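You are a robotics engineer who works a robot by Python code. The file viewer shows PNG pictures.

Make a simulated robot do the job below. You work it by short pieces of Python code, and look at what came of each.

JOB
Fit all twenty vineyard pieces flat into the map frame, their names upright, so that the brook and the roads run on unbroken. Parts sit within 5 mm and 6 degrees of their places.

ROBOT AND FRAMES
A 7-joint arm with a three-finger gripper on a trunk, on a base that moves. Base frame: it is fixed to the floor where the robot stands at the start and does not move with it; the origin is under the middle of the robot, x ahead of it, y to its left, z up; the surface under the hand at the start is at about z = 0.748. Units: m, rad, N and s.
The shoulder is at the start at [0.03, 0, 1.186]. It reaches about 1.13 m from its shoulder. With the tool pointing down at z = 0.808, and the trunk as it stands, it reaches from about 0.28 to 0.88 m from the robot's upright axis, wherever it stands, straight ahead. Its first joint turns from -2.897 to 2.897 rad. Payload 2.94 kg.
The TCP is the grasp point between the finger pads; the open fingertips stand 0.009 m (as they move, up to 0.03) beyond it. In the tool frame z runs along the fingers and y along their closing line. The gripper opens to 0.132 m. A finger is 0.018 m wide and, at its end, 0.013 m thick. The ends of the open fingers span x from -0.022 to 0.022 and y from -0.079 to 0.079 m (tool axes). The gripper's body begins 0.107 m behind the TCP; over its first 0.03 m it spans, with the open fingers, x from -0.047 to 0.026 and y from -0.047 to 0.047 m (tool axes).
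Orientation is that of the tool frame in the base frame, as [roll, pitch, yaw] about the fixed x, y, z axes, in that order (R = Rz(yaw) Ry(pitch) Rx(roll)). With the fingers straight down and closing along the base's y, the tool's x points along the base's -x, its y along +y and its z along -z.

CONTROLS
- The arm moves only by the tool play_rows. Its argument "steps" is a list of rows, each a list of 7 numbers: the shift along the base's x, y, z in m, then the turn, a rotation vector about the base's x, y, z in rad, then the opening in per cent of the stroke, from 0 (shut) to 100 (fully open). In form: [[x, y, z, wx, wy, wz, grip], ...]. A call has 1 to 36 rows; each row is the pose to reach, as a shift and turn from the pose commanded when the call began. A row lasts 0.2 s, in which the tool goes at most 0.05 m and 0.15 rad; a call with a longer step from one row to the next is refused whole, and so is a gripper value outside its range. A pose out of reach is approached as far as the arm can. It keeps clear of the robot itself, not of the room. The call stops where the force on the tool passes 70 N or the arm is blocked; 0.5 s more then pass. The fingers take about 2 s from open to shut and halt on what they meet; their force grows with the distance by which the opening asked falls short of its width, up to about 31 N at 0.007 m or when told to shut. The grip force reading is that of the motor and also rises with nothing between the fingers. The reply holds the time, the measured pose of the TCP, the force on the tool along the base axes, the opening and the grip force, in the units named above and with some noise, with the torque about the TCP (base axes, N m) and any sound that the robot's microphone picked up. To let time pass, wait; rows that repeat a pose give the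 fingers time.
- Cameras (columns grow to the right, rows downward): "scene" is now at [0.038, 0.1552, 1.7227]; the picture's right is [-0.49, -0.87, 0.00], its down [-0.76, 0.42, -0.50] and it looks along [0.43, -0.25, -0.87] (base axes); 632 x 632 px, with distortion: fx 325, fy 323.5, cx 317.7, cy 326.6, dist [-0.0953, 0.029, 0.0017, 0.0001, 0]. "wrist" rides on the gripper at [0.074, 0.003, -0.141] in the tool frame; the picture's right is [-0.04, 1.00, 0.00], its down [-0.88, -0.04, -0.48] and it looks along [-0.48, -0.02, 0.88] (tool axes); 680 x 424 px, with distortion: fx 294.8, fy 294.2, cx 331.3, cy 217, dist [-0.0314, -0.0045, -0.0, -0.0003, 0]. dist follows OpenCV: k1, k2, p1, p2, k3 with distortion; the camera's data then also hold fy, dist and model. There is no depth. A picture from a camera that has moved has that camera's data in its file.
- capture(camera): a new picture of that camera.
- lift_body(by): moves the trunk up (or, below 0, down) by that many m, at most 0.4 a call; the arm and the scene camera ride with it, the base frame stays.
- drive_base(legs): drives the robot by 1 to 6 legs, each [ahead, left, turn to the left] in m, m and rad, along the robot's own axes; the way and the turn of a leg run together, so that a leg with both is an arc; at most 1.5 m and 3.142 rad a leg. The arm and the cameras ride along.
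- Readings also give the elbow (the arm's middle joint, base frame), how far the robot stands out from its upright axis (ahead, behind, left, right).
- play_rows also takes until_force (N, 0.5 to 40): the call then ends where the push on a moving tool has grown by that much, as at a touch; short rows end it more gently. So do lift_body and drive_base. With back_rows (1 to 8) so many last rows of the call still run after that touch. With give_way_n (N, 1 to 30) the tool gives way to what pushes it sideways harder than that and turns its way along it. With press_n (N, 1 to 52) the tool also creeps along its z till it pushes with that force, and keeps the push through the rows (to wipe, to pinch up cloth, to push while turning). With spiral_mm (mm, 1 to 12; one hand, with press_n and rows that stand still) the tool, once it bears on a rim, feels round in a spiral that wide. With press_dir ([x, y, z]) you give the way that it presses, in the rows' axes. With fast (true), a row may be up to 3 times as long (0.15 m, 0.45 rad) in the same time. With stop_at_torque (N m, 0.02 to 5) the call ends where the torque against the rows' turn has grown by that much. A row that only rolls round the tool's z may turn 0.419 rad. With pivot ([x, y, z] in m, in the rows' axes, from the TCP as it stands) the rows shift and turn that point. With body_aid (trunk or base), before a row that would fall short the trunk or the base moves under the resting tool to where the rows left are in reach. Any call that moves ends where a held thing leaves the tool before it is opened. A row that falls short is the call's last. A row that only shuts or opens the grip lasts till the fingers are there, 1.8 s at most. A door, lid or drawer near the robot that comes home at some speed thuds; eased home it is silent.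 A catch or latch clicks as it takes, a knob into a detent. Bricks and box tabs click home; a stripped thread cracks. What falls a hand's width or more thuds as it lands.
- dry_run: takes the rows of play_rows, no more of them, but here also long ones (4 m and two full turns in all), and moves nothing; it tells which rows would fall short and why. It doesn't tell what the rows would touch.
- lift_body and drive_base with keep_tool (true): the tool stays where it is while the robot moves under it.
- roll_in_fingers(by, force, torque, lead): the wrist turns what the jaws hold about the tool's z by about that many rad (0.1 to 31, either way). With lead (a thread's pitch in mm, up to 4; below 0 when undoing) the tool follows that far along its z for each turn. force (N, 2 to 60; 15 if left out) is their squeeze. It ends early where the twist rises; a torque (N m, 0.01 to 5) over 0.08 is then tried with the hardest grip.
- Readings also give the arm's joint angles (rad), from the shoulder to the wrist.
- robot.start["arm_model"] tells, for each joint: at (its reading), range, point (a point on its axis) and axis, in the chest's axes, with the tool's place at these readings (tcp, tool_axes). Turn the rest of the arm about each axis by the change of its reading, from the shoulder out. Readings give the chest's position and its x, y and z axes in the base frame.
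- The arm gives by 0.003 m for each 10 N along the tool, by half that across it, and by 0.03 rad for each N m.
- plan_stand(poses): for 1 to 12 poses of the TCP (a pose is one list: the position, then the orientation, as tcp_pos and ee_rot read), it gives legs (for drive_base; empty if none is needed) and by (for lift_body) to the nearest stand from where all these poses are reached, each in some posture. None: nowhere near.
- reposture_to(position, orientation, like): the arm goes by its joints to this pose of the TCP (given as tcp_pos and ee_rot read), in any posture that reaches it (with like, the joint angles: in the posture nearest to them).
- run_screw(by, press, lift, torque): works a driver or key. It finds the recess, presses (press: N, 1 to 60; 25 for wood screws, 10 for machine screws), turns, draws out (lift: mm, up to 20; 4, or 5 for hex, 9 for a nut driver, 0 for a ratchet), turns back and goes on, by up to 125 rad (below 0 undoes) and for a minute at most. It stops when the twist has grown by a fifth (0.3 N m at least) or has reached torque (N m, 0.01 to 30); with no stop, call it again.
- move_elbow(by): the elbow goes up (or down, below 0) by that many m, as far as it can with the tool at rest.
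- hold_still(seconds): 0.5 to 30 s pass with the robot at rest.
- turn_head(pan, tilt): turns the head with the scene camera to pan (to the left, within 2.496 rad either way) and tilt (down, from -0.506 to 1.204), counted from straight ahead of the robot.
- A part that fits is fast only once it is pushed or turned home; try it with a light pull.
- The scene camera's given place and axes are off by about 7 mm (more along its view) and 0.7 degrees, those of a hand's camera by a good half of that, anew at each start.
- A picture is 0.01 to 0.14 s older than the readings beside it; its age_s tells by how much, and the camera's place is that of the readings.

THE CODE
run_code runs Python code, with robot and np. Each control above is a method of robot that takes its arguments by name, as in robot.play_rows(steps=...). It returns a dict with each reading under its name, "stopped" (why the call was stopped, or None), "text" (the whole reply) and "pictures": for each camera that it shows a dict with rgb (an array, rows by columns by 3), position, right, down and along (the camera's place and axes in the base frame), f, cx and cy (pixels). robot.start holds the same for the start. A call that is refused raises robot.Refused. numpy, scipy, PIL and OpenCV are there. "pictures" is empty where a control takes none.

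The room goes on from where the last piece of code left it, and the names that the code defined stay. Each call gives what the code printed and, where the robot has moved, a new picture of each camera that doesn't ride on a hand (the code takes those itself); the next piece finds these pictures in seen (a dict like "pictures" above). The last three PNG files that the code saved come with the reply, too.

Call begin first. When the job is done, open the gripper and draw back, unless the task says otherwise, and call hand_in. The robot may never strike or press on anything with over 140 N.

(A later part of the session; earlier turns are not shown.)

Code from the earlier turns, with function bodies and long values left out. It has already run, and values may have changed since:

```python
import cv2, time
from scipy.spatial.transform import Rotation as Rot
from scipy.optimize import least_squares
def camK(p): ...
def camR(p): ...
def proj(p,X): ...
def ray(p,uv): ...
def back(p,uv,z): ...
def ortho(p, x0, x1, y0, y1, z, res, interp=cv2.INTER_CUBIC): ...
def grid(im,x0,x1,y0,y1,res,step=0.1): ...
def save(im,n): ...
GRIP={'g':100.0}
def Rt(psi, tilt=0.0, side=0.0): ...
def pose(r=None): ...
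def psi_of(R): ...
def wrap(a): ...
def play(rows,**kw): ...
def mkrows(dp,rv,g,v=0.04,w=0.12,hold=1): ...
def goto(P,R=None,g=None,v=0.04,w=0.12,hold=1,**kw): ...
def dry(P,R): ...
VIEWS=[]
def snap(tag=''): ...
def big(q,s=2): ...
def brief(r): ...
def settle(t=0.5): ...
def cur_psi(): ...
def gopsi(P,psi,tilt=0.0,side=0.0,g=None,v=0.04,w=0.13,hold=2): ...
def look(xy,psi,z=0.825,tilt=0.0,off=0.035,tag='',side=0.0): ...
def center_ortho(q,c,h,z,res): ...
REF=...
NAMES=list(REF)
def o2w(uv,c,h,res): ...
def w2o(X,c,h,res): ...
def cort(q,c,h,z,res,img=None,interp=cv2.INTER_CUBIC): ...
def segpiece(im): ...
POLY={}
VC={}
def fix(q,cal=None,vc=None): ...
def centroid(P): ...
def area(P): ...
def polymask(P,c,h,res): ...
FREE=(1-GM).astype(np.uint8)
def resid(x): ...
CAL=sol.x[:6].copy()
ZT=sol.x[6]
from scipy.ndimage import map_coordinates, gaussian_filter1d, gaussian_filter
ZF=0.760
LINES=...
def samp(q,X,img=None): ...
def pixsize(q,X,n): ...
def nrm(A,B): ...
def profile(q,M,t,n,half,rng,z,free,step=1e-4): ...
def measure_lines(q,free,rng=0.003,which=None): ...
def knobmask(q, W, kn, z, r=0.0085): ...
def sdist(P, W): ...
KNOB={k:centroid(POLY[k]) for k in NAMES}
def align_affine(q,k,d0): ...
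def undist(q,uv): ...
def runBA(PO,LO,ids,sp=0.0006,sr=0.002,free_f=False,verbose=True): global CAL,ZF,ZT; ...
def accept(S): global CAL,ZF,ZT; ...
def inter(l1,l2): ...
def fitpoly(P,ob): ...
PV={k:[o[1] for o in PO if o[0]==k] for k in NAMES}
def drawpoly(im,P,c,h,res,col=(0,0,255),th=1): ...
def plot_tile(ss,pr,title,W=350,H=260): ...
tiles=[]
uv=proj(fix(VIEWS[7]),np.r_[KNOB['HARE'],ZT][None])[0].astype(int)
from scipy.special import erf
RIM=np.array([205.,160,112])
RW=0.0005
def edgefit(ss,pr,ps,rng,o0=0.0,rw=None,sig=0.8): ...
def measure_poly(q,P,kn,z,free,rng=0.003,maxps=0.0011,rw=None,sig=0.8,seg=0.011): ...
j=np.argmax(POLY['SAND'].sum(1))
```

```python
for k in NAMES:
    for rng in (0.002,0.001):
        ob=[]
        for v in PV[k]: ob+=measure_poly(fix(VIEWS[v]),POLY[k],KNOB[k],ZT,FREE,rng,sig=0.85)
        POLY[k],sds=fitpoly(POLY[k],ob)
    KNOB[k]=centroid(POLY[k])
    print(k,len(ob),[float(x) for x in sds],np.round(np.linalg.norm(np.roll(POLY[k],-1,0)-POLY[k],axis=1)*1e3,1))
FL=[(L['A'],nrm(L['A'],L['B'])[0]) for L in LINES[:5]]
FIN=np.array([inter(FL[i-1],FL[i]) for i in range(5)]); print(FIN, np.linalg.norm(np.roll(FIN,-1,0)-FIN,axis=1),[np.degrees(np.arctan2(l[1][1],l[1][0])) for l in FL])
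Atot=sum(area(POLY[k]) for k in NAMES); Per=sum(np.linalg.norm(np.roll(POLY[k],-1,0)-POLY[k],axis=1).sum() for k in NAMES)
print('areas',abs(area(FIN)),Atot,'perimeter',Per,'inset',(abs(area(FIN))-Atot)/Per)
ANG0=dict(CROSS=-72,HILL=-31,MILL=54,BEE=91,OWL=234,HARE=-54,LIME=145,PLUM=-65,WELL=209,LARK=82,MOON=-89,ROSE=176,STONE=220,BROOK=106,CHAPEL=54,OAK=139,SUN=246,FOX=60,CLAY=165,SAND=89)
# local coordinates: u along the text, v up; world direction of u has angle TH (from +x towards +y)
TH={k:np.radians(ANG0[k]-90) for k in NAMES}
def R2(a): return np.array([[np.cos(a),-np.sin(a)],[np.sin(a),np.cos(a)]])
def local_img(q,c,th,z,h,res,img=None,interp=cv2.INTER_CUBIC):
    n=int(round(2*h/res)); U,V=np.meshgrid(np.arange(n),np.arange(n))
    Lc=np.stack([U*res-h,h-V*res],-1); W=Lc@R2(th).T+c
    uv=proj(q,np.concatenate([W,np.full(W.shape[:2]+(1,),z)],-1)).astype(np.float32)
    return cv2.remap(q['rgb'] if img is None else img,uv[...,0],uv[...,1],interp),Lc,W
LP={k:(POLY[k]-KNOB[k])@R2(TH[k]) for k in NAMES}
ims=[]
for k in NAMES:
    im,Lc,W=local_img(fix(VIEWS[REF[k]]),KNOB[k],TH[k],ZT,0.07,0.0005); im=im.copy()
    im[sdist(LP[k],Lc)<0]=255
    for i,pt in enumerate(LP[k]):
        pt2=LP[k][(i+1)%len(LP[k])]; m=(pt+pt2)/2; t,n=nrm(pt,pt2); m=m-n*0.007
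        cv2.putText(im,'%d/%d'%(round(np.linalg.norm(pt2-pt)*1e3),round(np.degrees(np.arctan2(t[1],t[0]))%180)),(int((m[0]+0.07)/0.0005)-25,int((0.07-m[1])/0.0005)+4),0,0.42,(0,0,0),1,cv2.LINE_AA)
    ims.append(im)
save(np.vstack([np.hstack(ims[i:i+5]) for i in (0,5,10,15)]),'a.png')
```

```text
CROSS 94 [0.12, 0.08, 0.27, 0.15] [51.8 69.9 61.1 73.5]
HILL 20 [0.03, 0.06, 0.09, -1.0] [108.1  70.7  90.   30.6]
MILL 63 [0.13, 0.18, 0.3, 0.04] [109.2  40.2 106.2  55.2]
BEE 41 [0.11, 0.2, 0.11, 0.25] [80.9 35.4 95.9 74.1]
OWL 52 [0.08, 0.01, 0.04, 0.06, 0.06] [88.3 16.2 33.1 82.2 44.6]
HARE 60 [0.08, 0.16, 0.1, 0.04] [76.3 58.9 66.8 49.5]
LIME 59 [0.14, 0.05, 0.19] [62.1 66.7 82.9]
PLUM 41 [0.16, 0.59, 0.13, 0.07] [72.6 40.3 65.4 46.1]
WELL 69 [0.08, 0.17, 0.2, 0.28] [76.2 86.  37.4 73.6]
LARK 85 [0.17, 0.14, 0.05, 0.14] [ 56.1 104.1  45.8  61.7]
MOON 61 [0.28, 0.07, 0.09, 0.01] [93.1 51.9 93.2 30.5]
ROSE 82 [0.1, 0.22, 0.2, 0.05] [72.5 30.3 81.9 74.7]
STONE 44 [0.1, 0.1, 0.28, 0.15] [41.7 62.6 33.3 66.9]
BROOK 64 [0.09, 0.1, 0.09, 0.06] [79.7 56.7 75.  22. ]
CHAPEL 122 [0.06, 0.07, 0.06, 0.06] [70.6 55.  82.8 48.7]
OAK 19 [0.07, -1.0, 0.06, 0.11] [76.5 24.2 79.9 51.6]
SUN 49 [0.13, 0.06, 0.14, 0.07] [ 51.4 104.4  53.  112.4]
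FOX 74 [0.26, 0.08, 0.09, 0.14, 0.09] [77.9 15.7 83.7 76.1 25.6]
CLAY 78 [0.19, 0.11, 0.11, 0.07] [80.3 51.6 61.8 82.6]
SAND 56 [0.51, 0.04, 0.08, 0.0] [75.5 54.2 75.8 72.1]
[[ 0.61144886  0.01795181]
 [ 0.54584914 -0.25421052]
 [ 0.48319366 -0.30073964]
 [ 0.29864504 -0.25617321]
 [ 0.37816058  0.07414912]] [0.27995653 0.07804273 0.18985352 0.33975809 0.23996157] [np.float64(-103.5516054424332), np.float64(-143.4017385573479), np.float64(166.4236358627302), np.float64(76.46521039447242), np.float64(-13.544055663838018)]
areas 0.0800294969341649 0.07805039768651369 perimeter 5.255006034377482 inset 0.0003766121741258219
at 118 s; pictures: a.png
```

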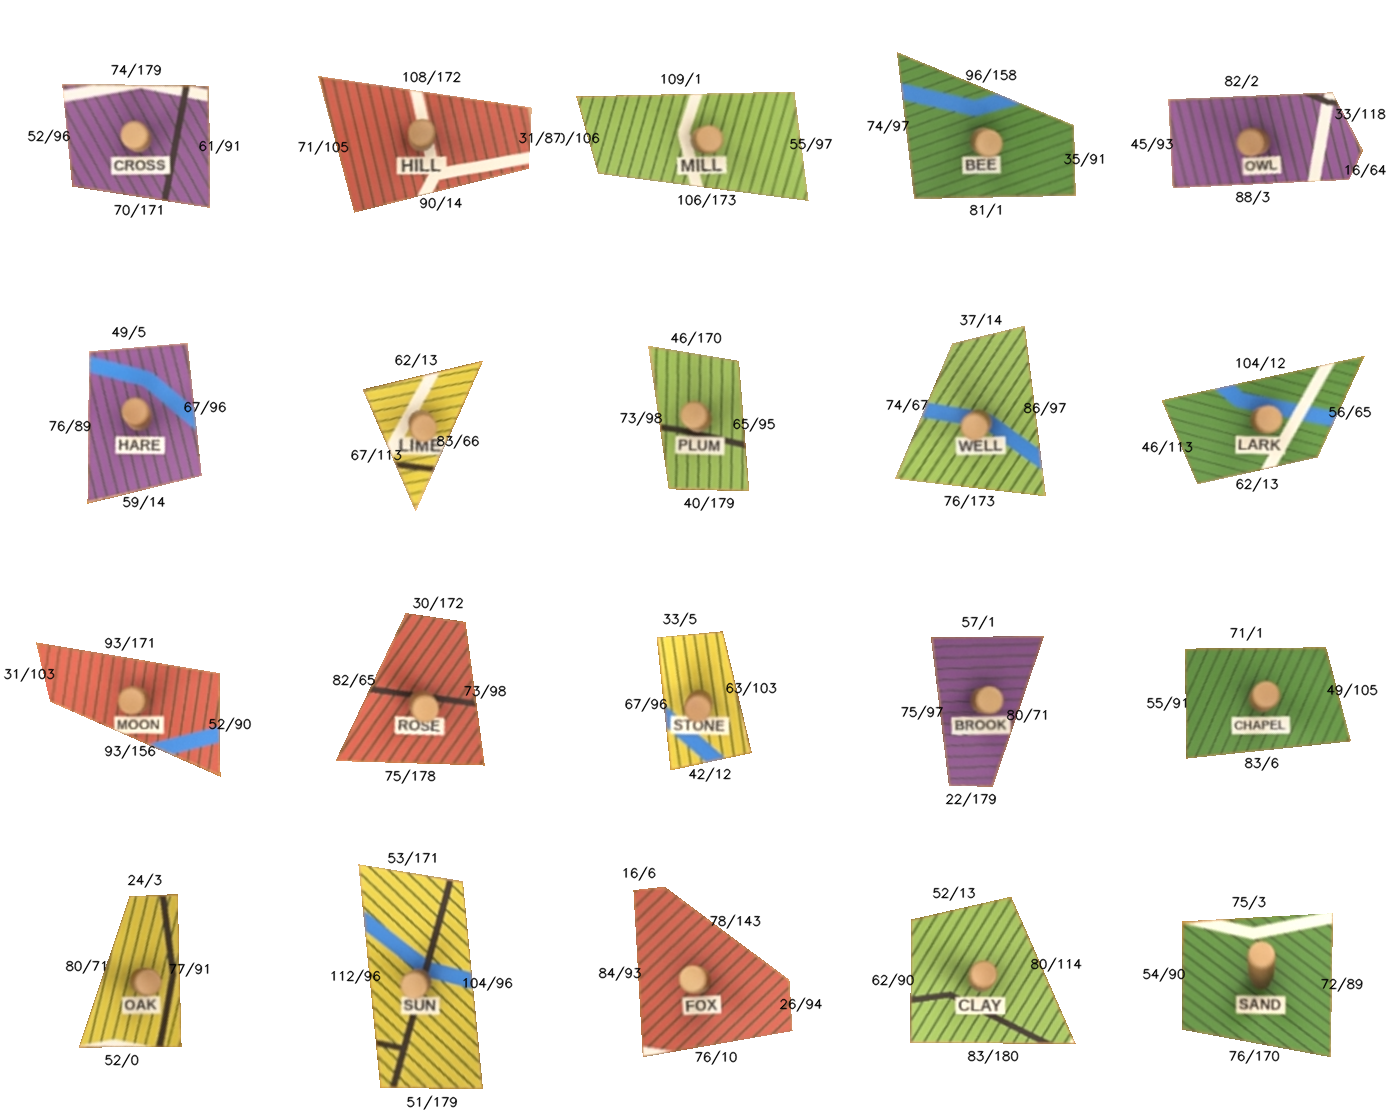

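```python
ADJ=dict(CHAPEL='Wl Wt c d',HARE='Wl d e b',STONE='e d c b',MILL='c Wt a f',HILL='c f a b',CLAY='Wl b h i',OWL='Wl i h g Wb',LARK='h b g j',LIME='h j g',WELL='g b a k',ROSE='g k l Wb',PLUM='l k a Wb',BROOK='a Wt p o',OAK='p Wt n o',CROSS='a o n m',FOX='n Wt Wc Wr q',SAND='n q Wr m',SUN='a m r Wb',MOON='r m Wr s',BEE='r s Wr Wb')
EL={}
for k in NAMES:
    P=LP[k]; N=len(P); no=[-nrm(P[i],P[(i+1)%N])[1] for i in range(N)]
    i0=int(np.argmin([n[0] for n in no])); names=ADJ[k].split(); assert len(names)==N,k
    EL[k]=[names[(i0-i)%N] for i in range(N)]
# frame coordinates
FTH=np.mean([np.arctan2(FL[0][1][1],FL[0][1][0]),np.arctan2(-FL[3][1][1],-FL[3][1][0]),np.arctan2(FL[4][1][1],FL[4][1][0])-np.pi/2]); FO=FIN[4].copy()
w2f=lambda W:(np.asarray(W)-FO)@R2(FTH)
f2w=lambda F:np.asarray(F)@R2(FTH).T+FO
FP=w2f(FIN); print(np.degrees(FTH),np.round(FP*1e3,2))
def line_from(A,B):
    t,n=nrm(A,B); return np.array([np.arctan2(n[1],n[0]),n@A])
WALL={nm:line_from(FP[i],FP[(i+1)%5]) for i,nm in enumerate(['Wt','Wc','Wr','Wb','Wl'])}
CUTS=sorted(set(x for k in NAMES for x in EL[k] if x[0]!='W'))
def solve_layout(EOBS,init=None,insets=None):
    # EOBS[k]: list of (edge, local point, sigma)
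    kk=[];ln=[];pt=[];sg=[];sd=[]
    LN=list(WALL)+CUTS; a0={c:WALL[c][0] for c in WALL}
    for k in NAMES:
        P=LP[k];N=len(P)
        for i in range(N):
            n=nrm(P[i],P[(i+1)%N])[1]
            if EL[k][i] not in a0: a0[EL[k][i]]=np.arctan2(n[1],n[0])
        for i,X,s_ in EOBS[k]:
            n=nrm(P[i],P[(i+1)%N])[1]; c=EL[k][i]
            kk.append(NAMES.index(k)); ln.append(LN.index(c)); pt.append(X); sd.append(s_); sg.append(np.sign(n@[np.cos(a0[c]),np.sin(a0[c])]))
    kk,ln,pt,sg,sd=map(np.array,(kk,ln,pt,sg,sd)); WL=np.array([WALL[c] for c in WALL])
    def f(x):
        po=x[:60].reshape(20,3); Ls=np.r_[WL,x[60:98].reshape(19,2)]; ins=np.where(ln<5,x[99],x[98])
        c,s_=np.cos(po[kk,2]),np.sin(po[kk,2]); X=po[kk,:2]+np.c_[c*pt[:,0]-s_*pt[:,1],s_*pt[:,0]+c*pt[:,1]]
        return ((X[:,0]*np.cos(Ls[ln,0])+X[:,1]*np.sin(Ls[ln,0])-Ls[ln,1])*sg-ins)/sd
    x=np.r_[np.tile([0.17,0.12,0],20),np.array([[a0[c],0] for c in CUTS]).ravel(),0.0005,0.0005]
    mask=np.ones(100,bool); mask[2:60:3]=False; mask[60:98:2]=False; mask[98:]=False
    def g(y): z=x.copy(); z[mask]=y; return f(z)
    x[mask]=least_squares(g,x[mask]).x
    so=least_squares(lambda y:np.r_[f(y),(y[98]-y[99])/(insets or 1)],x,loss='cauchy',f_scale=1.5,x_scale=1e-3); x=so.x
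    e=f(x)*sd; sig=np.sqrt(np.diag(np.linalg.inv(so.jac.T@so.jac)))
    print('insets',np.round(x[98:]*1e3,3),np.round(sig[98:]*1e3,3),'median res',np.median(abs(e))*1e3)
    Ls={c:l for c,l in zip(LN,np.r_[WL,x[60:98].reshape(19,2)])}
    return {k:x[3*i:3*i+3] for i,k in enumerate(NAMES)},Ls,x[98:],{k:[round(float(np.median(e[(kk==i)&(ln==LN.index(c))]))*1e3,2) if ((kk==i)&(ln==LN.index(c))).any() else None for c in EL[k]] for i,k in enumerate(NAMES)}
def ideal(k,GOAL,Ls,ins):
    ll=[]
    for c in EL[k]:
        a_,d=Ls[c]; n=np.array([np.cos(a_),np.sin(a_)]); s_=np.sign(n@GOAL[k][:2]-d)
        ll.append((n*(d+s_*(ins[1] if c[0]=='W' else ins[0])),np.array([-n[1],n[0]])))
    return np.array([inter(ll[i-1],ll[i]) for i in range(len(ll))])
def eobs(PL,rng):
    E={}
    for k in NAMES:
        ob=[]
        for v in PV[k]: ob+=measure_poly(fix(VIEWS[v]),PL[k]@R2(TH[k]).T+KNOB[k],KNOB[k],ZT,FREE,rng,sig=0.85,seg=0.008)
        E[k]=[(o[0],(o[1]-KNOB[k])@R2(TH[k]),o[2]*0.25) for o in ob]
    return E
E=eobs(LP,0.001)
GOAL,Ls,INS,ee=solve_layout(E)
ID={k:(ideal(k,GOAL,Ls,INS)-GOAL[k][:2])@R2(GOAL[k][2]) for k in NAMES}
for k in NAMES: print(k,np.round(GOAL[k][:2]*1e3,1),np.degrees(GOAL[k][2]).round(2),ee[k],np.round(abs(ID[k]-LP[k]).max(1)*1e3,1))
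def frame_img(q,z,res=0.0003,img=None,interp=cv2.INTER_CUBIC,mg=0.035):
    U,V=np.meshgrid(np.arange(int((0.34+2*mg)/res)),np.arange(int((0.24+2*mg)/res)))
    F=np.stack([U*res-mg,0.24+mg-V*res],-1); W=f2w(F)
    uv=proj(q,np.concatenate([W,np.full(W.shape[:2]+(1,),z)],-1)).astype(np.float32)
    return cv2.remap(q['rgb'] if img is None else img,uv[...,0],uv[...,1],interp),F
acc=0;wt=0
for v in (0,20,21,22,23,24,25,26,30,41):
    im,F=frame_img(fix(VIEWS[v]),ZF); m=frame_img(fix(VIEWS[v]),ZF,img=FREE,interp=cv2.INTER_NEAREST)[0][...,None].astype(float); acc=acc+im*m; wt=wt+m
out=(acc/np.maximum(wt,1)).astype(np.uint8)
for k in NAMES:
    Lc=(F-GOAL[k][:2])@R2(GOAL[k][2]); m=sdist(ID[k],Lc)>0; W=Lc[m]@R2(TH[k]).T+KNOB[k]
    out[m]=samp(fix(VIEWS[REF[k]]),np.c_[W,np.full(len(W),ZT)])
save(out,'a.png')
```

```text
-103.54348357059962 [[0.0000e+00 2.3996e+02]
 [2.7996e+02 2.3992e+02]
 [3.3987e+02 1.8991e+02]
 [3.3976e+02 5.0000e-02]
 [0.0000e+00 0.0000e+00]]
insets [0.273 0.665] [0.046 0.167] median res 0.13157471225775336
CROSS [228.9 135.6] -0.46 [0.15, 0.0, 0.02, -0.03] [0.5 0.3 0.2 0.1]
HILL [133.  167.1] -0.61 [0.03, -0.12, 0.05, -0.17] [2.  0.2 0.2 3.2]
MILL [133.4 215.8] -1.32 [0.08, -0.04, 0.1, 0.0] [0.1 0.  0.1 0.4]
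BEE [292.2  29.3] -1.06 [0.07, 0.06, 0.06, 0.02] [0.3 0.2 0.1 0.2]
OWL [45.8 22.5] -2.71 [0.03, 0.27, -0.12, 0.0, 0.05] [0.1 0.8 0.6 0.5 0. ]
HARE [ 26.8 149.3] 0.57 [-0.04, 0.22, -0.01, 0.02] [0.  0.6 0.4 0.1]
LIME [98.8 61.7] 0.18 [-0.04, -0.0, -0.06] [0.2 0.2 0.3]
PLUM [180.9  35.4] 1.51 [0.1, 0.43, 0.02, 0.09] [0.4 0.2 0.1 0.2]
WELL [167.1 105. ] -0.98 [0.05, 0.04, 0.01, 0.07] [0.1 0.  0.3 0.3]
LARK [101.  110.2] 0.98 [0.06, 0.04, 0.07, -0.0] [0.3 0.  0.2 0.3]
MOON [299.4  74.5] -0.12 [0.17, 0.04, 0.03, 0.29] [3.3 0.4 0.1 0.8]
ROSE [132.1  32.2] 1.69 [-0.0, -0.07, 0.03, -0.01] [0.  0.2 0.3 0.1]
STONE [ 72.8 157.1] 1.15 [0.02, -0.08, 0.08, -0.08] [0.1 0.1 0.3 0.3]
BROOK [205.8 207.4] -0.86 [-0.02, 0.04, 0.03, -0.03] [0.2 0.1 0.1 0. ]
CHAPEL [ 38.1 213. ] -0.5 [0.02, 0.02, 0.03, 0.01] [0.1 0.1 0.1 0.1]
OAK [243.5 197.2] -1.1 [-0.07, -0.46, -0.02, -0.03] [0.2 0.8 0.2 0.1]
SUN [226.5  54.4] 0.5 [-0.26, -0.01, -0.1, -0.0] [0.2 0.3 0.6 0.3]
FOX [294.8 191.7] -3.12 [0.01, 0.28, -0.0, 0.01, -0.02] [0.  0.3 0.6 0.5 0.5]
CLAY [35.6 77.1] -0.12 [-0.05, 0.05, -0.01, 0.02] [0.1 0.3 0.2 0.1]
SAND [303.4 126.5] 0.95 [0.07, 0.07, 0.0, 0.03] [2.2 0.6 0.2 0. ]
at 118 s; pictures: a.png
```

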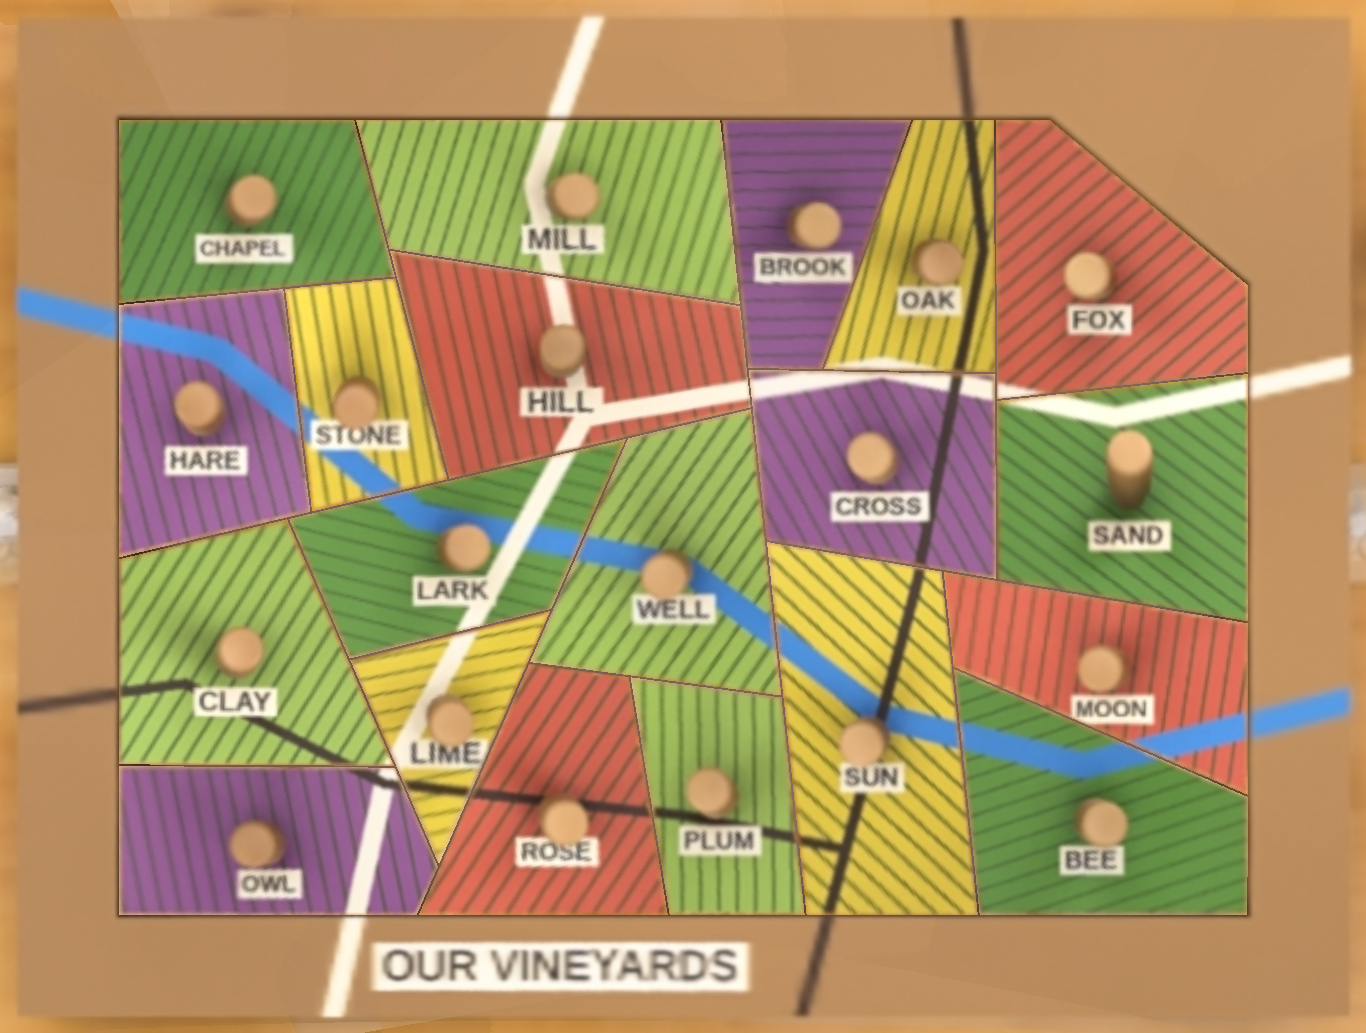

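```python
# refine outlines starting from the ideal ones
E=eobs(ID,0.0008)
GOAL,Ls,INS,ee=solve_layout(E)
ID={k:(ideal(k,GOAL,Ls,INS)-GOAL[k][:2])@R2(GOAL[k][2]) for k in NAMES}
print({k:ee[k] for k in NAMES}); print({k:np.round(centroid(ID[k])*1e3,2).tolist() for k in NAMES})
def knob_fit(k,vs,x0):
    an=np.linspace(0,2*np.pi,48,endpoint=False); dirs=np.c_[np.cos(an),np.sin(an)]
    qs=[fix(VIEWS[v]) for v in vs]; x=np.array(x0,float)
    for it in range(4):
        ob=[]
        for q in qs:
            rr=np.arange(-0.002,0.00201,0.0001); W=x[:2]+(x[3]+rr)[None,:,None]*dirs[:,None,:]
            X=np.concatenate([W,np.full(W.shape[:2]+(1,),x[2])],-1)
            if not samp(q,X,FREE).all(): continue
            pr=samp(q,X); ref=samp(q,np.array([[x[0],x[1],x[2]]]))[0]
            d=np.linalg.norm(pr-ref,axis=-1); g=gaussian_filter1d(d,3,axis=1,order=1); j=g.argmax(1)
            for a_,jj in enumerate(j):
                if 0<jj<len(rr)-1 and g[a_,jj]>1.5: ob.append((q,X[a_,jj]))
        C=np.array([o[0]['position'] for o in ob]); X=np.array([o[1] for o in ob])
        def f(y):
            W=C[:,:2]+(X[:,:2]-C[:,:2])*((y[2]-C[:,2])/(X[:,2]-C[:,2]))[:,None]; return (np.linalg.norm(W-y[:2],axis=1)-y[3])/2e-4
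        x=least_squares(f,x,loss='cauchy',x_scale=1e-3).x
    return x
KT={}
for k in NAMES:
    c=centroid(ID[k])@R2(TH[k]).T+KNOB[k]
    x=knob_fit(k,PV[k],[c[0],c[1],ZT+0.021,0.0063]); KT[k]=x
    print(k,np.round((x[:2]-c)@R2(TH[k])*1e3,2),round((x[2]-ZT)*1e3,2),round(x[3]*1e3,2))
# piece side and pocket wall seen from a low angle
tiles=[]
def vprofile(q,A,B,ztop,title):
    zz=np.arange(0.003,-0.016,-0.0001); f=np.linspace(0.25,0.75,40); W=A+f[:,None]*(B-A)
    X=np.concatenate([np.broadcast_to(W,(len(zz),40,2)),np.broadcast_to((ztop+zz)[:,None,None],(len(zz),40,1))],-1)
    ss=-zz; pr=samp(q,X).mean(1); im=plot_tile(ss-0.006,pr,title,W=700); return im
for k,v in [('CHAPEL',21),('HARE',2),('LARK',21),('BROOK',19)]:
    q=fix(VIEWS[v]); P=POLY[k]; i=int(np.argmax([-nrm(P[i],P[(i+1)%4])[1]@(q['position'][:2]-P[i]) for i in range(4)]))
    tiles.append(vprofile(q,P[i],P[(i+1)%4],ZT,k+' side (black line = 6 mm below top)'))
for v,i in [(25,0),(29,3),(26,2),(20,0)]:
    tiles.append(vprofile(fix(VIEWS[v]),FIN[i],FIN[(i+1)%5],ZF,'wall %d v%d'%(i,v)))
save(np.vstack([np.hstack(tiles[i:i+2]) for i in range(0,8,2)]),'a.png')
```

```text
insets [0.269 0.686] [0.046 0.167] median res 0.12396003951272577
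{'CROSS': [0.08, -0.01, 0.01, -0.01], 'HILL': [0.04, -0.14, 0.06, -0.34], 'MILL': [0.07, 0.03, 0.08, -0.01], 'BEE': [0.07, 0.06, 0.06, 0.15], 'OWL': [0.05, 0.24, -0.11, 0.04, 0.03], 'HARE': [-0.01, 0.14, -0.01, 0.06], 'LIME': [-0.03, -0.02, -0.07], 'PLUM': [0.11, 0.46, 0.03, 0.07], 'WELL': [0.03, 0.02, 0.0, 0.02], 'LARK': [0.04, 0.03, 0.05, 0.01], 'MOON': [0.18, 0.03, 0.06, 0.21], 'ROSE': [0.02, -0.15, 0.04, -0.01], 'STONE': [0.0, -0.05, 0.08, -0.1], 'BROOK': [-0.01, 0.04, 0.03, -0.03], 'CHAPEL': [0.03, 0.01, 0.04, 0.01], 'OAK': [-0.11, -0.47, -0.02, -0.04], 'SUN': [-0.16, -0.01, -0.09, -0.01], 'FOX': [0.07, 0.14, 0.01, 0.01, -0.05], 'CLAY': [-0.02, 0.09, 0.01, 0.02], 'SAND': [-0.0, 0.06, 0.01, 0.02]}
{'CROSS': [-0.01, 0.06], 'HILL': [0.34, -0.05], 'MILL': [0.1, -0.08], 'BEE': [0.01, 0.09], 'OWL': [-0.03, -0.01], 'HARE': [0.11, 0.11], 'LIME': [0.03, -0.1], 'PLUM': [0.07, -0.05], 'WELL': [0.03, 0.08], 'LARK': [-0.02, 0.01], 'MOON': [-0.58, 0.14], 'ROSE': [0.01, -0.0], 'STONE': [-0.01, -0.08], 'BROOK': [-0.01, 0.05], 'CHAPEL': [-0.01, -0.01], 'OAK': [0.02, -0.18], 'SUN': [-0.05, 0.09], 'FOX': [0.01, 0.08], 'CLAY': [0.0, 0.05], 'SAND': [0.28, 0.46]}
CROSS [-0.2  -0.29] 18.9 6.17
HILL [-0.26 -0.06] 18.94 5.98
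MILL [0.1  0.58] 18.77 5.89
BEE [0.04 0.46] 19.22 6.14
OWL [ 0.18 -0.53] 19.09 6.19
HARE [-0.31 -0.18] 19.03 6.21
LIME [0.32 0.04] 18.73 5.95
PLUM [ 0.02 -0.65] 19.35 5.98
WELL [ 0.18 -0.46] 19.04 6.09
LARK [0.12 0.42] 18.94 6.11
MOON [-0.24 -0.22] 19.0 6.04
ROSE [ 0.09 -0.19] 18.92 6.12
STONE [ 0.07 -0.24] 18.87 5.96
BROOK [0.34 0.22] 18.9 6.08
CHAPEL [-0.09  0.22] 19.01 6.11
OAK [-0.1   0.17] 18.69 5.77
SUN [-0.08 -0.48] 18.78 6.0
FOX [-0.04  0.11] 18.88 6.15
CLAY [ 0.1 -0.1] 18.54 5.88
SAND [0.15 0.03] 18.97 6.08
at 118 s; pictures: a.png
```

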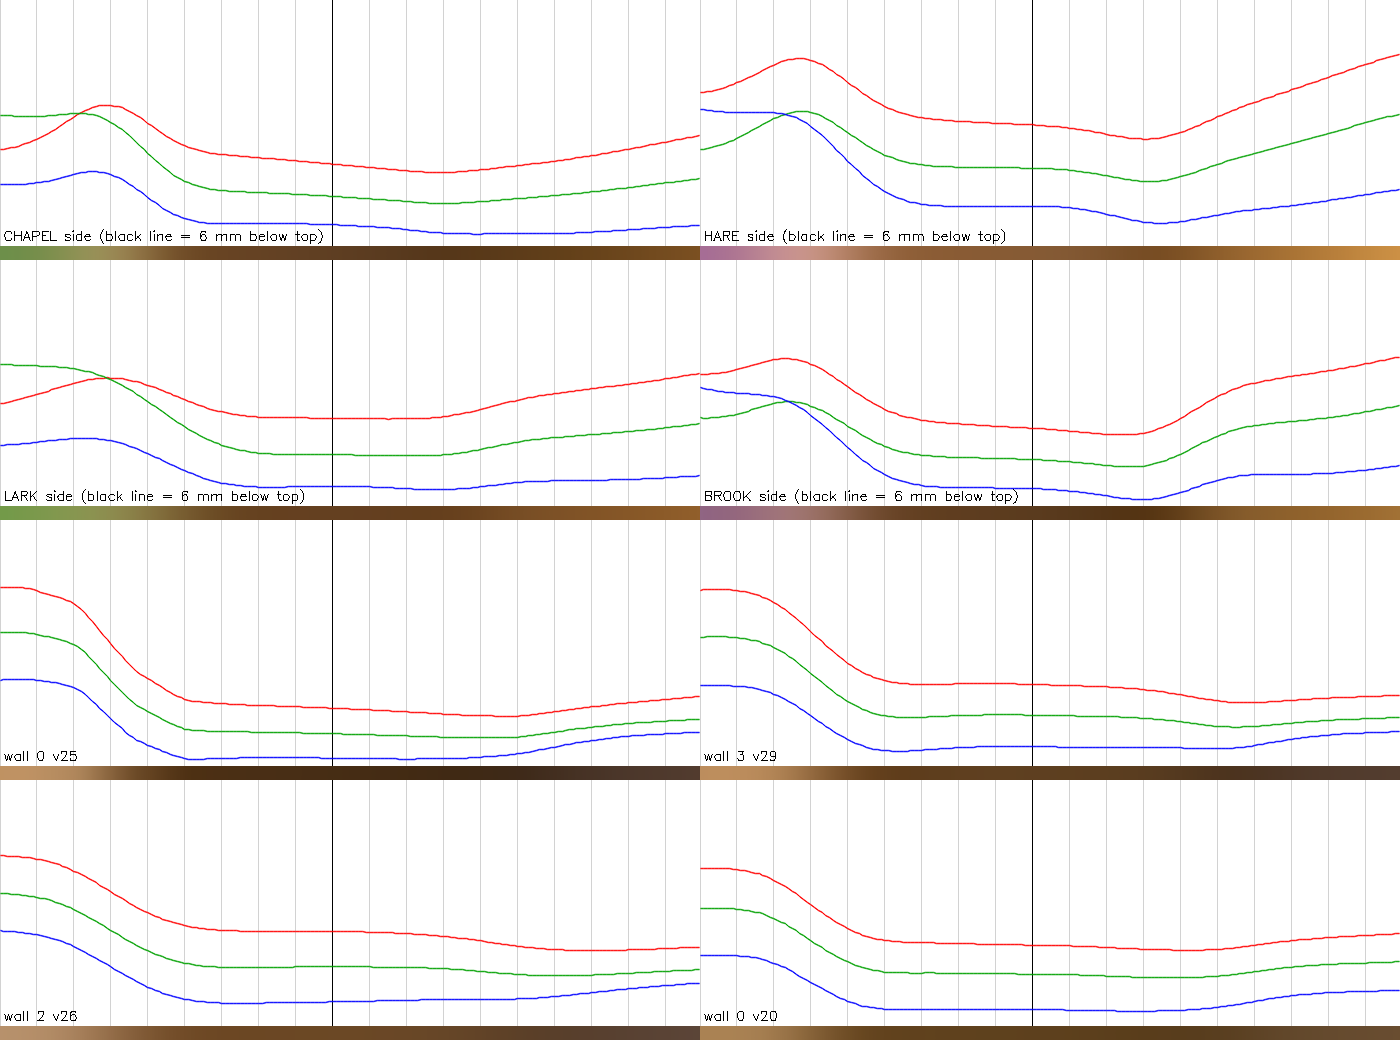

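```python
def grip(g,extra=2):
    GRIP['g']=float(g); r=play([[0,0,0,0,0,0,g]]*(1+extra)); return r
c=f2w([0.17,0.12]); gopsi([c[0],c[1],0.83],-0.236); ims=[]
for g in (35,22,10,0):
    r=grip(g); r=settle(); brief(r); q=snap('grip%d'%g); ims.append(q['rgb'])
save(np.vstack([np.hstack(ims[:2]),np.hstack(ims[2:])]),'a.png')
r=grip(9); brief(r)
sc=robot.capture(camera='scene')['pictures']['scene']; uv=proj(sc,np.array([r['tcp_pos']]))[0].astype(int)
save(cv2.resize(sc['rgb'][uv[1]-60:uv[1]+40,uv[0]-50:uv[0]+50],None,fx=8,fy=8,interpolation=cv2.INTER_CUBIC),'b.png')
```

```text
122.4 [0.4539, -0.1198, 0.832] [3.14, -0.009, 2.903] F [0.1, 0.0, 0.0] w 0.0459 0.0 q [0.278, 0.271, 0.784, 1.782, 0.009, 0.311, -0.049]
124.3 [0.4535, -0.1199, 0.8335] [-3.141, 0.001, 2.904] F [0.8, 0.1, -0.3] w 0.0287 0.0 q [0.276, 0.265, 0.787, 1.785, 0.002, 0.3, -0.04]
126.2 [0.453, -0.1204, 0.8329] [-3.141, -0.001, 2.904] F [0.1, 0.9, -0.3] w 0.0127 0.0 q [0.276, 0.265, 0.787, 1.785, 0.002, 0.3, -0.04]
128.0 [0.454, -0.1204, 0.8334] [3.142, -0.003, 2.905] F [0.4, 0.9, -0.6] w 0.0 25.9 q [0.276, 0.267, 0.785, 1.784, 0.0, 0.304, -0.038]
129.2 [0.4539, -0.1198, 0.8319] [-3.14, -0.003, 2.905] F [0.8, 0.8, 0.0] w 0.0119 0.1 q [0.276, 0.267, 0.785, 1.784, 0.0, 0.305, -0.038]
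at 129 s; pictures: scene, a.png, b.png
```

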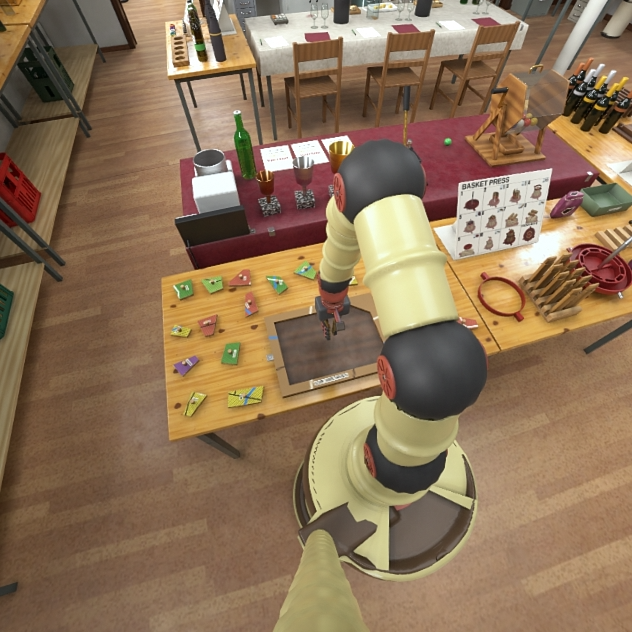

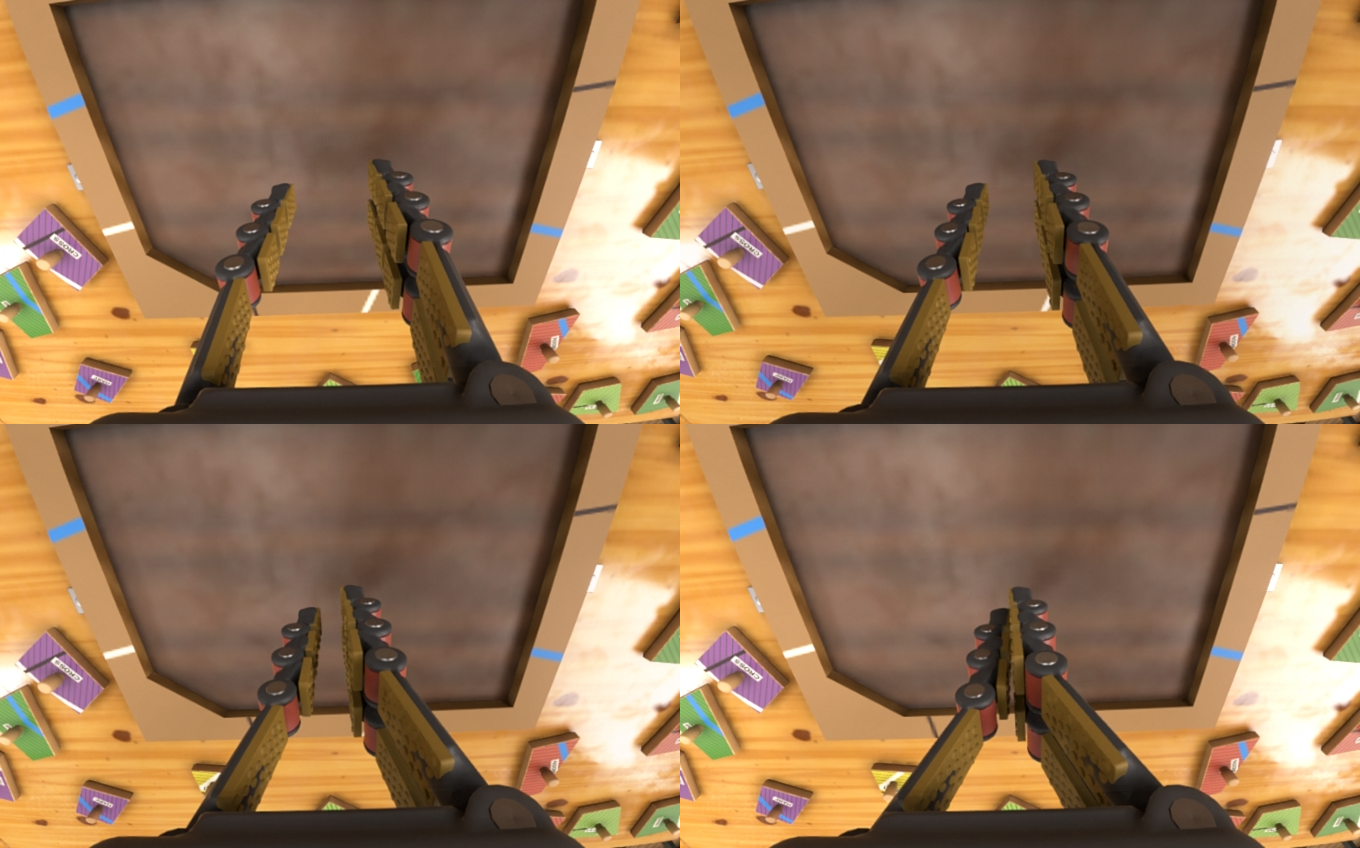

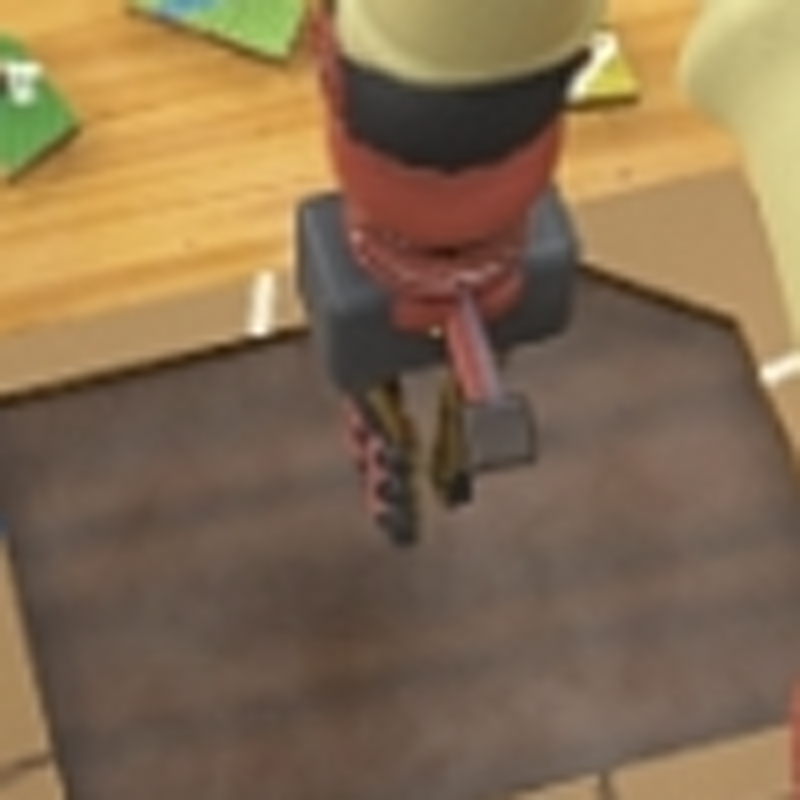

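```python
FREE_C=np.ones_like(FREE); cv2.fillPoly(FREE_C,[np.array([(275,150),(400,145),(470,240),(500,350),(560,370),(610,424),(70,424),(165,380),(205,250)])],0)
FREE_C[:3]=0; FREE_C[:,:3]=0; FREE_C[:,-3:]=0; FREE_C[-3:]=0
def loc_frame(q,free,sp=0.0006,sr=0.0015,rngs=(0.003,0.0015),extra=None):
    vc=np.zeros(6); LA=np.array([L['A'] for L in LINES]); LN=np.array([nrm(L['A'],L['B'])[1] for L in LINES])
    for rng in rngs:
        lo=measure_lines(fix(q,vc=vc),free,rng)
        if len(lo)==0: return vc,0,0,np.ones(6)
        ll=np.array([o[0] for o in lo]); nn=undist(q,[o[2] for o in lo]); lp=np.array([o[3] for o in lo])
        def f(v):
            qf=fix(q,vc=v); d=nn@camR(qf).T; C=qf['position']; W=C[:2]+d[:,:2]*((ZF-C[2])/d[:,2])[:,None]
            r_=((W-LA[ll])*LN[ll]).sum(1)/lp/0.12
            return np.r_[np.sign(r_)*np.sqrt(4*np.log1p(r_**2/4)),v[:3]/sp,v[3:]/sr] if rng<0.002 else np.r_[np.sign(r_)*np.sqrt(100*np.log1p(r_**2/100)),v[:3]/sp,v[3:]/sr]
        so=least_squares(f,vc,x_scale=1e-3); vc=so.x
    return vc,len(lo),np.median(abs(so.fun[:-6]))*0.12,np.linalg.inv(so.jac.T@so.jac)
# camera pose in the tool frame as given (from the readings)
Ts=[];Rs=[]
for v in VIEWS:
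    Rtool=Rot.from_euler('xyz',v['rot']).as_matrix(); Ts.append(Rtool.T@(v['position']-v['tcp'])); u,_,vt=np.linalg.svd(Rtool.T@camR(v)); Rs.append(u@vt)
print(np.mean(Ts,0),np.std(Ts,0)); Rm=Rot.from_matrix(Rs).mean(); print((Rot.from_matrix(Rs)*Rm.inv()).as_rotvec().std(0))
CT=np.mean(Ts,0)+Rm.as_matrix()@CAL[:3]; CR=Rm.as_matrix()@Rot.from_rotvec(CAL[3:]).as_matrix(); print(CT)
def tool_from_cam(qf):
    R=camR(qf)@CR.T; return qf['position']-R@CT,R
def vis_pose(free,tag=''):
    q=snap(tag); vc,n,e,cov=loc_frame(q,free); VC[q['id']]=vc
    p,R=tool_from_cam(fix(q)); tip=p+R@[0,0,0.04]
    return tip,R,n,e
T0=None
for d in [(0,0,0,0),(0,0,0,0),(0.0003,0,0,0),(0.0003,0,0,0),(0.0003,0,0,0),(-0.0003,0,0,0),(-0.0006,0,0,0),(0,0.0003,0,0),(0,0.0003,0,0),(0,-0.0006,0,0),(0,0,0,0.004),(0,0,0,-0.004),(0,0,-0.01,0),(0,0,-0.01,0),(0,0,-0.01,0)]:
    r=play([[d[0],d[1],d[2],0,0,d[3],9]]*3); r=settle()
    tip,R,n,e=vis_pose(FREE_C)
    if T0 is None: T0=tip;R00=R; p00=np.array(r['tcp_pos'])
    print(d,'vision',np.round((tip-T0)*1e3,2),np.round(Rot.from_matrix(R@R00.T).as_rotvec()*1e3,1),n,round(e,2),'read',np.round((r['tcp_pos']-p00)*1e3,1))
```

```text
[ 0.07344125  0.00370903 -0.14075184] [0.00114326 0.00100829 0.00077569]
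[0.00116579 0.00150204 0.0011899 ]
[ 0.07749013  0.00422815 -0.1435549 ]
(0, 0, 0, 0) vision [0. 0. 0.] [0. 0. 0.] 27 0.02 read [0. 0. 0.]
(0, 0, 0, 0) vision [-0.02 -0.01 -0.01] [ 0.  0. -0.] 27 0.03 read [0. 0. 0.]
(0.0003, 0, 0, 0) vision [ 0.93 -0.06 -0.5 ] [-0.1  0.1  0. ] 27 0.03 read [ 1.5 -1.   0.3]
(0.0003, 0, 0, 0) vision [ 0.93 -0.07 -0.5 ] [0.  0.1 0. ] 27 0.03 read [ 1.5 -1.   0.3]
(0.0003, 0, 0, 0) vision [ 0.93 -0.06 -0.49] [-0.1  0.1  0. ] 27 0.03 read [ 1.5 -1.   0.3]
(-0.0003, 0, 0, 0) vision [ 0.91 -0.07 -0.5 ] [-0.   0.1 -0. ] 27 0.02 read [ 1.5 -1.   0.3]
(-0.0006, 0, 0, 0) vision [ 0.93 -0.07 -0.49] [0.  0.2 0. ] 27 0.03 read [ 1.5 -1.   0.3]
(0, 0.0003, 0, 0) vision [ 0.92 -0.06 -0.49] [-0.   0.1  0. ] 27 0.03 read [ 1.5 -1.   0.3]
(0, 0.0003, 0, 0) vision [ 0.93 -0.07 -0.5 ] [0.  0.1 0. ] 27 0.03 read [ 1.5 -1.   0.3]
(0, -0.0006, 0, 0) vision [ 0.92 -0.07 -0.49] [-0.   0.1 -0. ] 27 0.02 read [ 1.5 -1.   0.3]
(0, 0, 0, 0.004) vision [ 0.91 -0.07 -0.5 ] [0.  0.1 0. ] 27 0.03 read [ 1.5 -1.   0.3]
(0, 0, 0, -0.004) vision [ 0.92 -0.06 -0.5 ] [-0.   0.1  0. ] 27 0.02 read [ 1.5 -1.   0.3]
(0, 0, -0.01, 0) vision [  1.12   0.56 -10.78] [-0.6  0.2 -0.1] 28 0.03 read [  1.2   0.7 -11. ]
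(0, 0, -0.01, 0) vision [  0.49   0.4  -21.28] [-0.6  0.2 -0.1] 28 0.04 read [  0.5   1.6 -21.7]
(0, 0, -0.01, 0) vision [  0.52   0.96 -31.03] [-0.8  0.4 -0.2] 28 0.03 read [  0.5  -0.1 -30.4]
at 147 s; pictures: scene
```

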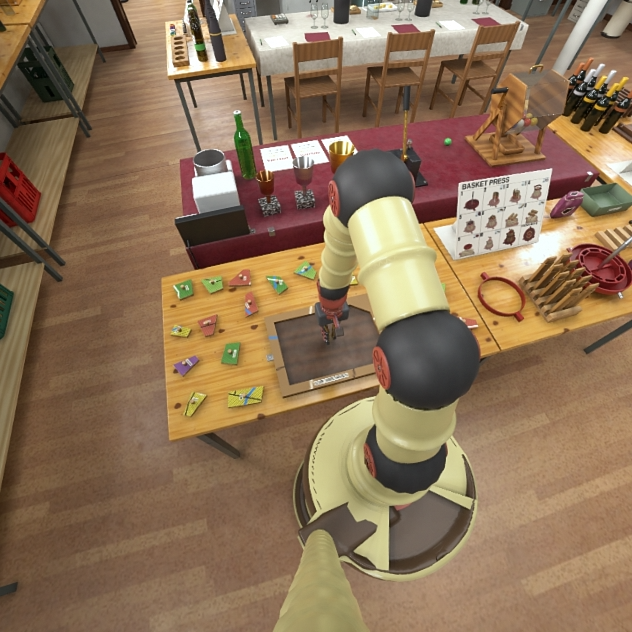

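```python
def trial(rows,label,cmd):
    global TP,RP
    r=play(rows); r=settle(); tip,R,n,e=vis_pose(FREE_C)
    print(label,'cmd',cmd,'got',np.round((tip-TP)*1e3,2),np.round(Rot.from_matrix(R@RP.T).as_rotvec()*1e3,1),'abs',np.round((tip-T0)*1e3,2))
    TP,RP=tip,R
TP,RP=tip,R
def row(x=0,y=0,z=0,w=0): return [x*1e-3,y*1e-3,z*1e-3,0,0,w*1e-3,GRIP['g']]
for x in (0.5,0.5,1,1,2,-1,-1,-2,-0.5):
    trial([row(x)]*3,'x',x)
for y in (0.5,1,1,2,-1,-1,-2):
    trial([row(0,y)]*3,'y',y)
for x in (0,0,0.3,0.3,0.3,-0.3,-0.6):
    trial([row(x,0,5),row(x,0,5),row(x,0,2),row(x),row(x),row(x)],'hop x',x)
for y in (0.3,0.3,-0.3,-0.3):
    trial([row(0,y,5),row(0,y,5),row(0,y,2),row(0,y),row(0,y),row(0,y)],'hop y',y)
```

```text
x cmd 0.5 got [ 0.82 -0.11  0.51] [ 0.2 -0.1  0.1] abs [  1.34   0.85 -30.52]
x cmd 0.5 got [-0.01  0.01 -0.01] [-0.  -0.  -0.1] abs [  1.33   0.85 -30.53]
x cmd 1 got [ 0.89 -0.16 -0.51] [0.5 0.2 0.2] abs [  2.22   0.69 -31.04]
x cmd 1 got [ 1.19 -0.15 -0.26] [-0.1 -0.2 -0.1] abs [  3.41   0.54 -31.3 ]
x cmd 2 got [ 3.15 -0.2   0.47] [ 0.  -0.1 -0.1] abs [  6.56   0.34 -30.83]
x cmd -1 got [-2.   -0.48 -0.09] [-0.   0.2  0. ] abs [  4.57  -0.14 -30.92]
x cmd -1 got [-0.68  0.43 -0.26] [-0. -0. -0.] abs [  3.89   0.29 -31.17]
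x cmd -2 got [-1.95  0.1   0.72] [-0.3 -0.1 -0. ] abs [  1.94   0.39 -30.46]
x cmd -0.5 got [-0.5  -0.47 -0.52] [-0.  0. -0.] abs [  1.44  -0.08 -30.98]
y cmd 0.5 got [-0.   -0.01  0.  ] [ 0.1  0.  -0. ] abs [  1.44  -0.09 -30.98]
y cmd 1 got [-0.37  1.79 -0.51] [-0.2 -0.1 -0.1] abs [  1.07   1.7  -31.48]
y cmd 1 got [0.01 0.39 0.5 ] [0.1 0.1 0.1] abs [  1.08   2.09 -30.98]
y cmd 2 got [0.08 2.67 0.48] [-0.1 -0.  -0.2] abs [  1.16   4.76 -30.51]
y cmd -1 got [-0.1  -1.44 -0.08] [0.7 0.  0.3] abs [  1.05   3.31 -30.59]
y cmd -1 got [ 0.54 -1.37  0.25] [-0.2 -0.1 -0. ] abs [  1.6    1.94 -30.34]
y cmd -2 got [ 0.56 -1.36 -0.77] [-0.3 -0.  -0.1] abs [  2.16   0.58 -31.11]
hop x cmd 0 got [-0.73 -0.41  0.11] [-0.1  0.1 -0. ] abs [  1.43   0.17 -31.  ]
hop x cmd 0 got [0.04 0.03 0.06] [0. 0. 0.] abs [  1.47   0.2  -30.94]
hop x cmd 0.3 got [-0.02 -0.15 -0.04] [-0. -0. -0.] abs [  1.45   0.05 -30.98]
hop x cmd 0.3 got [-0.26  0.57  0.09] [-0. -0. -0.] abs [  1.2    0.61 -30.89]
hop x cmd 0.3 got [ 0.72 -0.29 -0.43] [0. 0. 0.] abs [  1.92   0.32 -31.31]
hop x cmd -0.3 got [ 0.07 -0.07  0.01] [ 0.5 -0.1  0.1] abs [  1.99   0.26 -31.3 ]
hop x cmd -0.6 got [-0.63  0.43  0.88] [-0.1 -0.1 -0.1] abs [  1.36   0.69 -30.42]
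hop y cmd 0.3 got [-0.36  0.29 -0.03] [0. 0. 0.] abs [  0.99   0.98 -30.44]
hop y cmd 0.3 got [ 0.13 -0.03 -0.01] [-0.  0. -0.] abs [  1.13   0.95 -30.45]
hop y cmd -0.3 got [ 0.16  0.06 -0.44] [-0.  -0.1 -0. ] abs [  1.29   1.01 -30.9 ]
hop y cmd -0.3 got [ 0.06 -0.61 -0.38] [-0.   0.1 -0. ] abs [  1.34   0.4  -31.27]
at 187 s; pictures: scene
```

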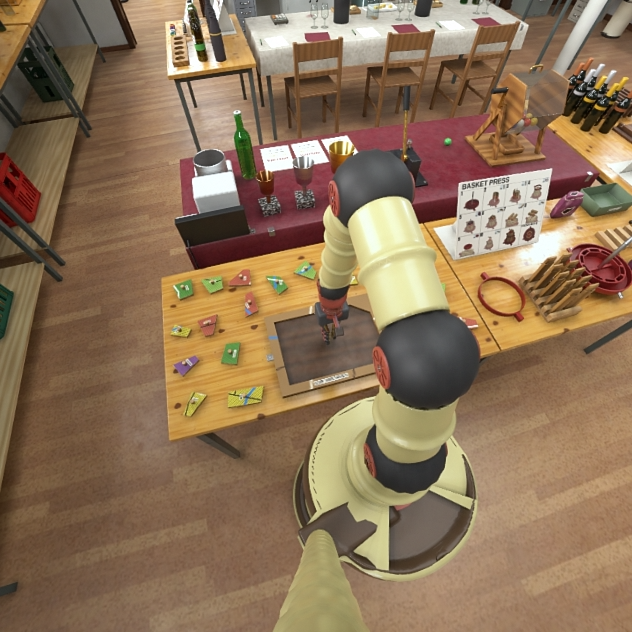

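```python
def trial(rows,label,cmd):
    global TP,RP
    r=play(rows); r=settle(); tip,R,n,e=vis_pose(FREE_C)
    print(label,'cmd',cmd,'got',np.round((tip-TP)*1e3,2),np.round(Rot.from_matrix(R@RP.T).as_rotvec()*1e3,1),'abs rot',np.round(Rot.from_matrix(R@Rt(-0.236).T).as_rotvec()*1e3,1))
    TP,RP=tip,R
for w in (4,4,4,10,10,-10,-10,-6,-6,30,-30):
    trial([row(w=w)]*3,'w',w)
for w in (3,3,-3,-3):
    trial([row(0,0,3,w)]*2+[row(w=w)]*3,'hop w',w)
for w in (0,0,3,3,-3,-3):
    trial([row(w=w+30)]*2+[row(w=w)]*3,'swing w',w)
```

```text
w cmd 4 got [-0.05  0.01 -0.01] [0.  0.1 0. ] abs rot [-0.   3.8 -1.4]
w cmd 4 got [ 0.11  0.62 -0.49] [ 7.7 -3.3  8.7] abs rot [7.6 0.5 7.4]
w cmd 4 got [-0.22  0.12  0.73] [ 0.2 -0.2  0.1] abs rot [7.8 0.3 7.5]
w cmd 10 got [-0.02  0.45  0.48] [-0.4  1.3  8.5] abs rot [ 7.4  1.7 16. ]
w cmd 10 got [ 0.31 -0.61 -0.03] [-0.1  1.3 14.2] abs rot [ 7.4  3.1 30.1]
w cmd -10 got [-0.54 -0.06 -0.11] [-0.   1.2 -8.8] abs rot [ 7.4  4.2 21.3]
w cmd -10 got [-0.52 -0.11  0.02] [ 0.2  1.2 -8.7] abs rot [ 7.6  5.4 12.7]
w cmd -6 got [ 0.88  0.09 -0.28] [-4.2 -6.7 -8.7] abs rot [ 3.4 -1.3  4. ]
w cmd -6 got [-0.56 -0.08  0.01] [ 0.3  1.8 -5.9] abs rot [ 3.7  0.5 -1.9]
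w cmd 30 got [ 0.42 -0.65 -0.05] [ 0.4  2.3 32.2] abs rot [ 4.1  2.9 30.2]
w cmd -30 got [-0.13  0.86 -0.08] [  0.1   2.7 -31.8] abs rot [ 4.2  5.6 -1.5]
hop w cmd 3 got [ 0.27 -0.5   0.16] [-0.  0. -0.] abs rot [ 4.2  5.6 -1.5]
hop w cmd 3 got [-0.16  0.29 -0.54] [0.  0.6 8.7] abs rot [4.2 6.2 7.2]
hop w cmd -3 got [0.32 0.01 0.58] [-0.5 -0.  -0.2] abs rot [3.7 6.2 7. ]
hop w cmd -3 got [-0.74 -0.23  0.13] [ 0.9  1.1 -8.5] abs rot [ 4.6  7.3 -1.5]
swing w cmd 0 got [ 0.22 -0.22 -0.22] [-3.2 -2.1  2.9] abs rot [1.4 5.2 1.4]
swing w cmd 0 got [0.64 0.36 0.31] [ 4.8  0.5 -2. ] abs rot [ 6.2  5.7 -0.6]
swing w cmd 3 got [-0.61 -0.28 -0.02] [-1.9 -1.9  2.2] abs rot [4.3 3.8 1.6]
swing w cmd 3 got [ 0.56  0.14 -0.18] [0.  2.6 4.3] abs rot [4.3 6.4 6. ]
swing w cmd -3 got [-0.19  0.04  0.4 ] [-4.3 -5.6  0.4] abs rot [-0.1  0.8  6.4]
swing w cmd -3 got [-0.54 -0.15 -0.05] [ 0.3  2.2 -8.4] abs rot [ 0.2  3.  -2. ]
at 217 s; pictures: scene
```

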